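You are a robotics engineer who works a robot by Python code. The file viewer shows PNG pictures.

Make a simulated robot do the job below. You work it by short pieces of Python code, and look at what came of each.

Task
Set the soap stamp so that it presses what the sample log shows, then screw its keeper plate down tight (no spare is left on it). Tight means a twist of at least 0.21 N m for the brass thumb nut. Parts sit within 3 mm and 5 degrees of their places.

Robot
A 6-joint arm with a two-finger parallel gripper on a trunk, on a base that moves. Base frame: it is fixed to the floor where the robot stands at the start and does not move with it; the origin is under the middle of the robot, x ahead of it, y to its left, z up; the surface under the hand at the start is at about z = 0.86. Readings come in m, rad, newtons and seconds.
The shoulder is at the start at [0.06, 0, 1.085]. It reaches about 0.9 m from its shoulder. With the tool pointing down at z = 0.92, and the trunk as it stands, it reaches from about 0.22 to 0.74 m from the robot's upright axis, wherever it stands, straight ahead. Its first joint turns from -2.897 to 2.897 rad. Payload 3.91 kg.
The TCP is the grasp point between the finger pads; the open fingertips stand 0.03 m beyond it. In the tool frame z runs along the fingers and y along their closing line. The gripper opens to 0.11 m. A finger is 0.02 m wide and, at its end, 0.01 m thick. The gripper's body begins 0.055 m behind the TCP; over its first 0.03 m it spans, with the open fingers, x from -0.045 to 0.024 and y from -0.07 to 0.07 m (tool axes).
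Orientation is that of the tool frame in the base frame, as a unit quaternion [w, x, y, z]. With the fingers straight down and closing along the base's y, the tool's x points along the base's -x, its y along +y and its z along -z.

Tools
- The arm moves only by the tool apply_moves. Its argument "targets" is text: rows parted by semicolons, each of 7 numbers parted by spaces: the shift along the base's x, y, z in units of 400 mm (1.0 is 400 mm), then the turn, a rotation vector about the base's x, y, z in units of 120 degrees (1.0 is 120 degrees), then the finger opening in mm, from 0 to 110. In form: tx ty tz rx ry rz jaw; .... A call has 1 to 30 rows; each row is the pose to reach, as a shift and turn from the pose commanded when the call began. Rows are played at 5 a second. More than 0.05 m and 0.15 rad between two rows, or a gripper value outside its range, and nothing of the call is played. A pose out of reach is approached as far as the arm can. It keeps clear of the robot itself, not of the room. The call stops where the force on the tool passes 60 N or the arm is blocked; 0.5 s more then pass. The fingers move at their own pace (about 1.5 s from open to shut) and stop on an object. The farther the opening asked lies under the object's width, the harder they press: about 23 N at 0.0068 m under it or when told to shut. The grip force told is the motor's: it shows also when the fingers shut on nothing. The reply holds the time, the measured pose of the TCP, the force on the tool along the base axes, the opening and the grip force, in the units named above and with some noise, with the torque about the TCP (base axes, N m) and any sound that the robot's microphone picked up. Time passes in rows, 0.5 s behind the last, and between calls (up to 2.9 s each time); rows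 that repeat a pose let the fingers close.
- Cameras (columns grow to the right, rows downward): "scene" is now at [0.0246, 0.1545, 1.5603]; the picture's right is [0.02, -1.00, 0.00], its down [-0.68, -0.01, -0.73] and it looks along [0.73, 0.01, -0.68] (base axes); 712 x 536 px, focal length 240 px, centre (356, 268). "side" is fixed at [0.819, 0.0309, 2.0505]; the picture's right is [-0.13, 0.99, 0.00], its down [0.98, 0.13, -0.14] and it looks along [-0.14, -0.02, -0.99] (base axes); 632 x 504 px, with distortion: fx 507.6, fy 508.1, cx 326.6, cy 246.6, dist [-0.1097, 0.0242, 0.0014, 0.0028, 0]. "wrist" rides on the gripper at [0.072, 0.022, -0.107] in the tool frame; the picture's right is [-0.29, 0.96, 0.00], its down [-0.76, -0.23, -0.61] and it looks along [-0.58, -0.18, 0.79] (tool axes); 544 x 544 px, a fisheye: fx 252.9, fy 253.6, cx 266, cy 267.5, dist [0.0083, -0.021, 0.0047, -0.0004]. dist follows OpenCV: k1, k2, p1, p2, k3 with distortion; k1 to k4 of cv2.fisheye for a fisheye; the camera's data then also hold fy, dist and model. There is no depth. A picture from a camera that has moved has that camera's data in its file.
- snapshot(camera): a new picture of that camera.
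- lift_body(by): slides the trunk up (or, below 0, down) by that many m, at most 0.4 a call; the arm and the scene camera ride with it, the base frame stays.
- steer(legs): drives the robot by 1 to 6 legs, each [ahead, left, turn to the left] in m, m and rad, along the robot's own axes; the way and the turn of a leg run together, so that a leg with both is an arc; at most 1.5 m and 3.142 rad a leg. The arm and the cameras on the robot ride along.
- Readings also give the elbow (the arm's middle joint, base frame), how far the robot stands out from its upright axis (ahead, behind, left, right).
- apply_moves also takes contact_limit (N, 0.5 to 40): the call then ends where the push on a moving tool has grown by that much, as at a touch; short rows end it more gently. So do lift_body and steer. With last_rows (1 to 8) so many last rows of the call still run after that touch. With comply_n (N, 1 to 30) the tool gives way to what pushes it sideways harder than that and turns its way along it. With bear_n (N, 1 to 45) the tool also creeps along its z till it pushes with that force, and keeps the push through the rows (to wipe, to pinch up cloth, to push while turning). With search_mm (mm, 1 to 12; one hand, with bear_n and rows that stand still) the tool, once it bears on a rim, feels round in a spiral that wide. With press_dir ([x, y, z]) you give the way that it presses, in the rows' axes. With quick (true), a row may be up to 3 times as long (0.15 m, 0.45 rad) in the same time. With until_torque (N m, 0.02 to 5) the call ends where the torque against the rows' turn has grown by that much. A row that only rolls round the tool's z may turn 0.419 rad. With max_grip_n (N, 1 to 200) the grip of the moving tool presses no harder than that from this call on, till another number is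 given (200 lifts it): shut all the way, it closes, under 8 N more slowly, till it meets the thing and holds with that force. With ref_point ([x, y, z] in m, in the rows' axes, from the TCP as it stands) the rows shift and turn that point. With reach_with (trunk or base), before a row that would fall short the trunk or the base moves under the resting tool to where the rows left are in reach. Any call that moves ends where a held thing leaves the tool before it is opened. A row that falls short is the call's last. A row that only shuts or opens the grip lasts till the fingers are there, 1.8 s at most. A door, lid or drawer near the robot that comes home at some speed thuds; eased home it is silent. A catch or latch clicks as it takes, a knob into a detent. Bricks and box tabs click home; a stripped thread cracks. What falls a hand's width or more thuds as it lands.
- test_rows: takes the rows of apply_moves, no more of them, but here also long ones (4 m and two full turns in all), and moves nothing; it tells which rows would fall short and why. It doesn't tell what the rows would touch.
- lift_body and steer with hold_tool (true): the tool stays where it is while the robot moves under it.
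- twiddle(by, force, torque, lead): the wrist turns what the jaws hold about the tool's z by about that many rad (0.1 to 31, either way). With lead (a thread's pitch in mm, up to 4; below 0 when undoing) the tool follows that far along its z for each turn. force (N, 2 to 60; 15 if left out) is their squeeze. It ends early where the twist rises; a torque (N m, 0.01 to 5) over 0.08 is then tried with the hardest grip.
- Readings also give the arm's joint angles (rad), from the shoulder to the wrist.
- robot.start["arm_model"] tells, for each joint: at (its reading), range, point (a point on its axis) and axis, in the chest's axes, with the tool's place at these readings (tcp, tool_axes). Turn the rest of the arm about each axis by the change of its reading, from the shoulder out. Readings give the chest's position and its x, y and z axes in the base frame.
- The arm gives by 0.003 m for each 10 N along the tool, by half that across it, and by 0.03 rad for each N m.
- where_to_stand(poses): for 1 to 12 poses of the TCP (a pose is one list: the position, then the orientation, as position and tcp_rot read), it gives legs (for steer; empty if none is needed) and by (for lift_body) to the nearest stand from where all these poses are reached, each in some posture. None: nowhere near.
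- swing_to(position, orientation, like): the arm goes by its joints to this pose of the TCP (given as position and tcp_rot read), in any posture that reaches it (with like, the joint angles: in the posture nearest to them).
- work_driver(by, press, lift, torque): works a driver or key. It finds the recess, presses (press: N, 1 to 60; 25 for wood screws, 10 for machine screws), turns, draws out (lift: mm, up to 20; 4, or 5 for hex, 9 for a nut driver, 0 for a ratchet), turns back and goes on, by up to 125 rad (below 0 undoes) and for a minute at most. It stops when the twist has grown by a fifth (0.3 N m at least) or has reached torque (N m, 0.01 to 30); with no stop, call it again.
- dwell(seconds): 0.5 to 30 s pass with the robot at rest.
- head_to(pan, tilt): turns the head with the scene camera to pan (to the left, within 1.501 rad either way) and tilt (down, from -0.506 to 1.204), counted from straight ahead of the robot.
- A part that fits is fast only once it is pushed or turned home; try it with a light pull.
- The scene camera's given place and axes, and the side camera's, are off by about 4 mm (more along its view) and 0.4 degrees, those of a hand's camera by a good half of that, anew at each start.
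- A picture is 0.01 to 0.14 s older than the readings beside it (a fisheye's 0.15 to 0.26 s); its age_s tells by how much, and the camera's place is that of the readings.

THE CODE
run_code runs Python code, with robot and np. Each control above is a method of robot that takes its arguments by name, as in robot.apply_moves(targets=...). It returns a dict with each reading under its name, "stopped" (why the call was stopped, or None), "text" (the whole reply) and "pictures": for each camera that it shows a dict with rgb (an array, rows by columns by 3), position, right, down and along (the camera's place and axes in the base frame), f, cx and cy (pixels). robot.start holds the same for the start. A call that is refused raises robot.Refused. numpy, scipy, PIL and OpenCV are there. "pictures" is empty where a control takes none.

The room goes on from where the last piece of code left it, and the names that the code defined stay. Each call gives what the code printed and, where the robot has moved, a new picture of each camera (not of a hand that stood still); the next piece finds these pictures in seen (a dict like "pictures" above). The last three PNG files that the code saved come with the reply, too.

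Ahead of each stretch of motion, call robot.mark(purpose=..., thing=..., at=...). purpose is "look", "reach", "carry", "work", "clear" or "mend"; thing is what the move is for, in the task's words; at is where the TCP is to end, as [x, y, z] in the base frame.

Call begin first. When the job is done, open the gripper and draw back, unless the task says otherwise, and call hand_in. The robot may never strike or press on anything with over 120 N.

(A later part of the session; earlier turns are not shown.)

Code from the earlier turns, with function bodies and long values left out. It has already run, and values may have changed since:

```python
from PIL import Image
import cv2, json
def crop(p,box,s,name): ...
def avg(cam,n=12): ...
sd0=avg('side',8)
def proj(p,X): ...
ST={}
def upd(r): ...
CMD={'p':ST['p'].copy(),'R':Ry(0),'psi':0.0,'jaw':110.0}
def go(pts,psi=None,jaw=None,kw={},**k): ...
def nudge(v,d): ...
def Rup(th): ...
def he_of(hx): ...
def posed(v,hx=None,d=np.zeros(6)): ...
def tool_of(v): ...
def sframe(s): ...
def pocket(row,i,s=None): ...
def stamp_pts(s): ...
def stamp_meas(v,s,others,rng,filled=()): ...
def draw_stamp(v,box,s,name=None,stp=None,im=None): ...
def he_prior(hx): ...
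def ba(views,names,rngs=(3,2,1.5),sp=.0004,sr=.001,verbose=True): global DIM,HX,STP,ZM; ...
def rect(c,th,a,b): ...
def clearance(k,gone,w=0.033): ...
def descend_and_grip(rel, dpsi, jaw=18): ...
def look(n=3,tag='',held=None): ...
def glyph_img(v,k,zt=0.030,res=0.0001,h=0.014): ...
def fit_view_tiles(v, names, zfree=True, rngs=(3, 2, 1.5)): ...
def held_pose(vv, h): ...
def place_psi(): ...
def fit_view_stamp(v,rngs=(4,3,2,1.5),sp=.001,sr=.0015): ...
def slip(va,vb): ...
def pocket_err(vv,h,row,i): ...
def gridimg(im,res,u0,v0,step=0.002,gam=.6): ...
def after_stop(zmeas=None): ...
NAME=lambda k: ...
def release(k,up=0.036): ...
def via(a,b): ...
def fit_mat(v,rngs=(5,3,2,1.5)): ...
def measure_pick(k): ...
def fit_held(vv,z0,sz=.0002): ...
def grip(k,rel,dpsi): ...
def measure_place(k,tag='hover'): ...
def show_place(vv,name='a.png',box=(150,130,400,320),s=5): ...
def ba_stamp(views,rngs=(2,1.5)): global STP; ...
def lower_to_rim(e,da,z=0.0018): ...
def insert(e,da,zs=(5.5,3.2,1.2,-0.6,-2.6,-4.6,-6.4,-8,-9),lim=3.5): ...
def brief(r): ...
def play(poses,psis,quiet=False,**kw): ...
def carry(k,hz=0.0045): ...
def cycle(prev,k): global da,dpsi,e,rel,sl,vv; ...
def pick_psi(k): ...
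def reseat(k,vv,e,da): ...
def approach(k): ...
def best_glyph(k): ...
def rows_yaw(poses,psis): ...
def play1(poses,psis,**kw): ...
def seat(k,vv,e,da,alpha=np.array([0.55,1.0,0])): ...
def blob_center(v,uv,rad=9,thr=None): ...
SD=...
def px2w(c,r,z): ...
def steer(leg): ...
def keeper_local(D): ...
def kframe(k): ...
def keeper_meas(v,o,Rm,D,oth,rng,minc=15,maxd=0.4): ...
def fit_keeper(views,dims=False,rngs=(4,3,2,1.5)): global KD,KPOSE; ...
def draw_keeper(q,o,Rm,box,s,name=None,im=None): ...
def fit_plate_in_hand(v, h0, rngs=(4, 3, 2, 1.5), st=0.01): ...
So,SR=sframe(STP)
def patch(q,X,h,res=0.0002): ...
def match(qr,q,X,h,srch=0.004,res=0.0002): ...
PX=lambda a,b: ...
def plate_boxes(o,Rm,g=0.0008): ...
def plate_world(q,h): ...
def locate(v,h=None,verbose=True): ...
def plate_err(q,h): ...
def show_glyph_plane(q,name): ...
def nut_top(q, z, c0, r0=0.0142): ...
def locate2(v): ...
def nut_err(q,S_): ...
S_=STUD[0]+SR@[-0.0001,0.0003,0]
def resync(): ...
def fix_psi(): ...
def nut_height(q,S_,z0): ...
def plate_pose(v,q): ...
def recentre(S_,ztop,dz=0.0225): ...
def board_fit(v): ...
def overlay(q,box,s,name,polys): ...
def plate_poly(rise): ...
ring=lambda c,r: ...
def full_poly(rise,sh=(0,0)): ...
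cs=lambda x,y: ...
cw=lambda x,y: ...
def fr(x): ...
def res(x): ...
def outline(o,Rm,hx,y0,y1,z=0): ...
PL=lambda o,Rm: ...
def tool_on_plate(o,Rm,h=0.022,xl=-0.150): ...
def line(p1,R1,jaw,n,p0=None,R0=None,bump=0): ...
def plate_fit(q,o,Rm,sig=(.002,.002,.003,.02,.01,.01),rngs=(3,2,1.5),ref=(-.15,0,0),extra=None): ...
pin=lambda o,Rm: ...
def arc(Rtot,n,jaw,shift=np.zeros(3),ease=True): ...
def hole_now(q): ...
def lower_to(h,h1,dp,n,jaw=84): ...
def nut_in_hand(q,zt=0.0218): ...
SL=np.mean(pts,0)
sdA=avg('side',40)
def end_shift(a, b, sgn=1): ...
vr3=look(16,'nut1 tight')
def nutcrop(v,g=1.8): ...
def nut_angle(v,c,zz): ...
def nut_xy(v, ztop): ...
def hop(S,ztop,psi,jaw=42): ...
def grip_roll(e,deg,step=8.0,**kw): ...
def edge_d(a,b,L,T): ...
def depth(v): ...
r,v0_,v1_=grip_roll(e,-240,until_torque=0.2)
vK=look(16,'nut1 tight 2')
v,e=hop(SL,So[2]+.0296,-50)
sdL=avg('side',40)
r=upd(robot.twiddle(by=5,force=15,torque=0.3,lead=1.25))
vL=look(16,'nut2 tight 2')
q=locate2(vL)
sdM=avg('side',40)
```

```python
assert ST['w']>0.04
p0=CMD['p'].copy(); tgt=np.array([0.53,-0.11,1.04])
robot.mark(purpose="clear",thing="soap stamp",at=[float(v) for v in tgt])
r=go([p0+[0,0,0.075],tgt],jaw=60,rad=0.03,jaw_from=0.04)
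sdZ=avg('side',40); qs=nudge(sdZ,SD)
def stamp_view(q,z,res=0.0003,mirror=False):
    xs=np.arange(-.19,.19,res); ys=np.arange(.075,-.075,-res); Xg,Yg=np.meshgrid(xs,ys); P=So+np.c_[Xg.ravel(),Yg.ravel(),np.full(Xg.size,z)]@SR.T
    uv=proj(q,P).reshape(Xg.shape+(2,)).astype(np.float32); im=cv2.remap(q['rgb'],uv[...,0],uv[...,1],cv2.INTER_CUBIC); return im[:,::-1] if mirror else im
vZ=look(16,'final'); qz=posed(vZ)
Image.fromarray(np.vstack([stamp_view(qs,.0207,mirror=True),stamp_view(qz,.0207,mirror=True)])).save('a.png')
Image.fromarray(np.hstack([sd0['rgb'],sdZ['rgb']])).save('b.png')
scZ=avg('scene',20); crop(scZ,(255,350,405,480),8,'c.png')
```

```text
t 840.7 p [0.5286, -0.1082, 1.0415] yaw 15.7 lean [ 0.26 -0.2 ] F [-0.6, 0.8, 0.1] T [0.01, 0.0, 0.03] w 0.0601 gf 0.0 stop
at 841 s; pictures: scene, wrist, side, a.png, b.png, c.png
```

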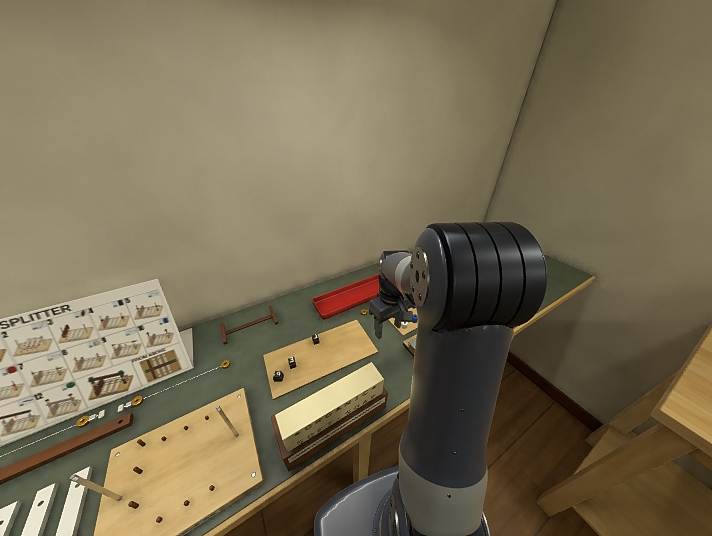

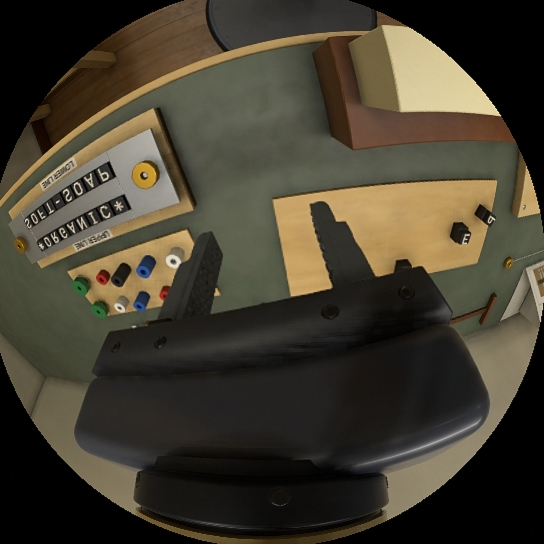

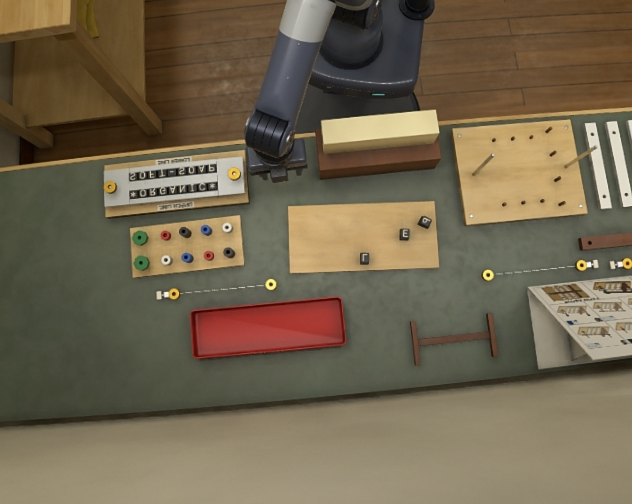

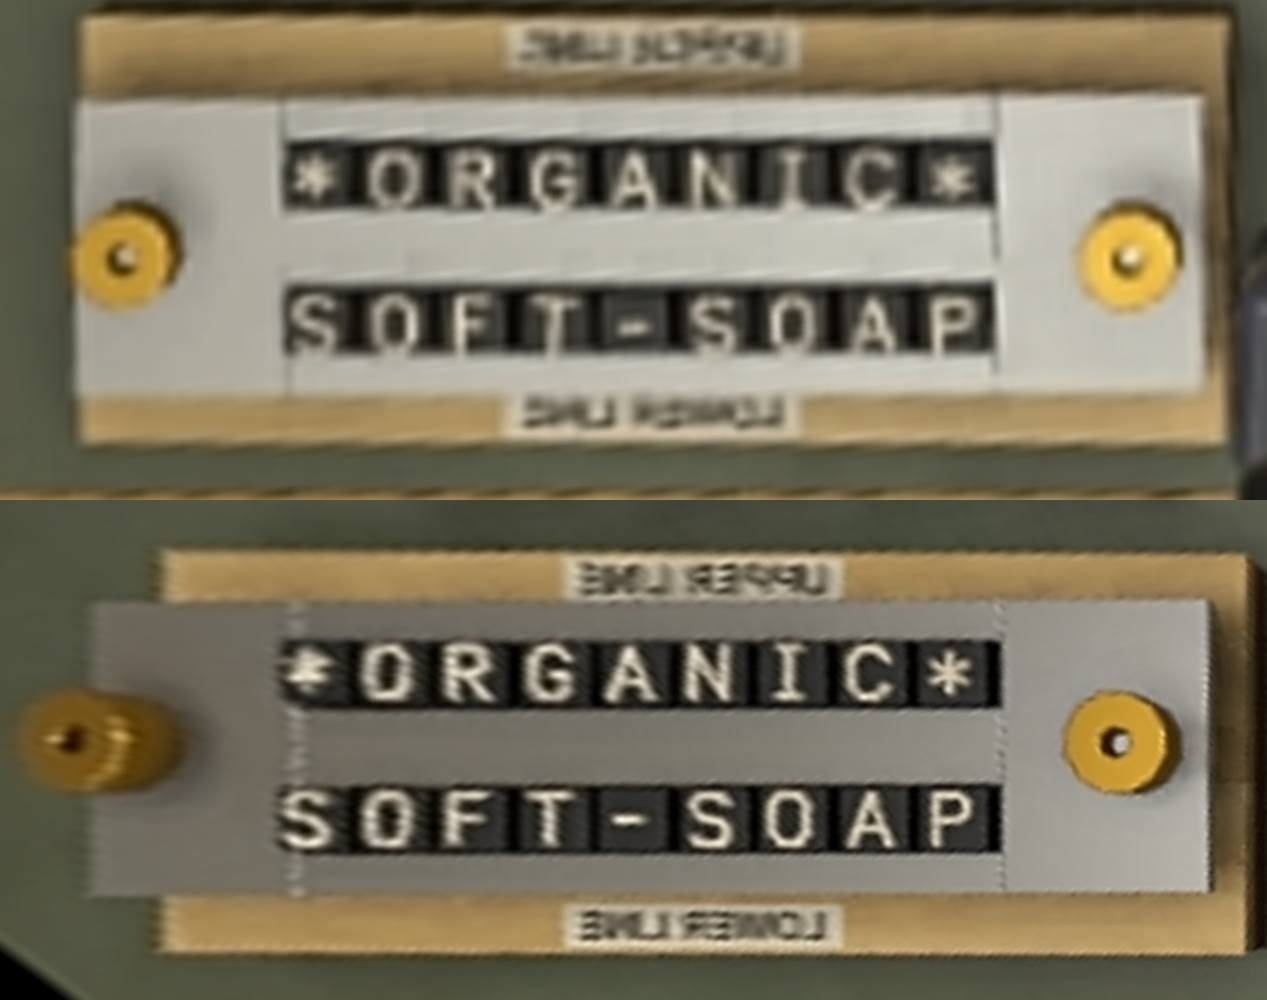

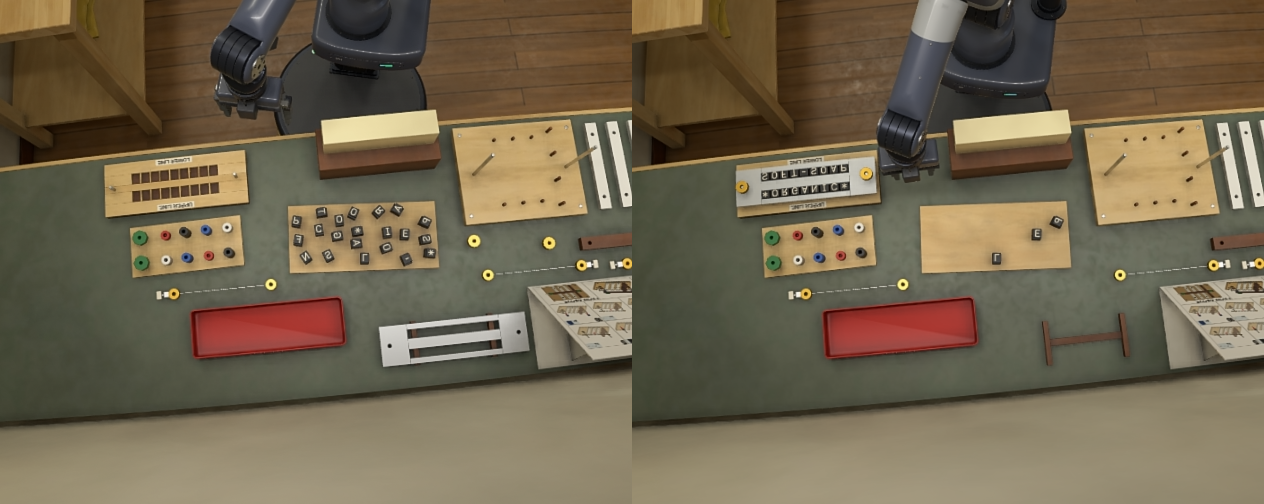

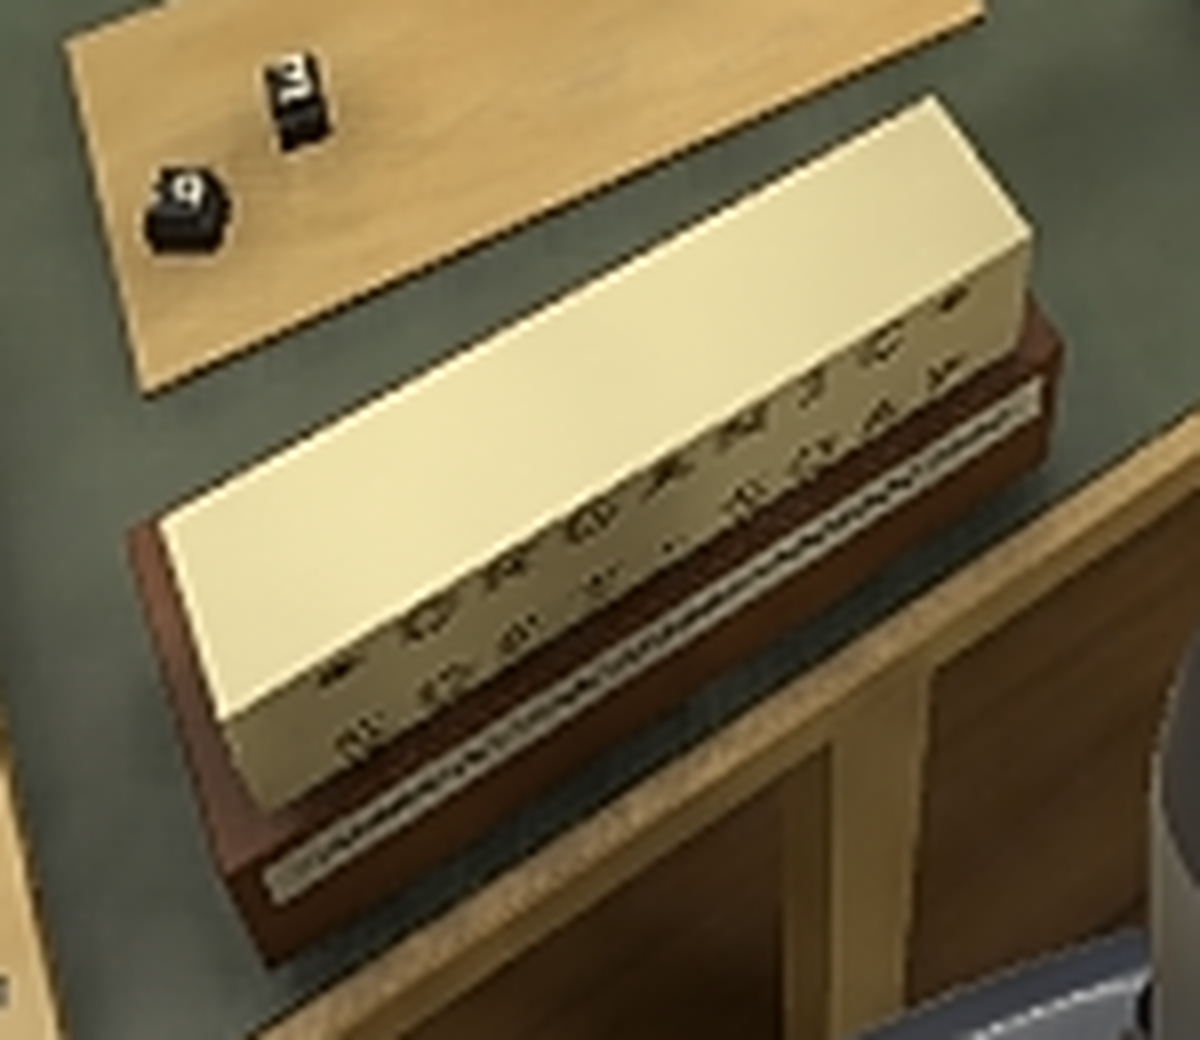

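Request:
hand_in()

```text
Handed in.
```

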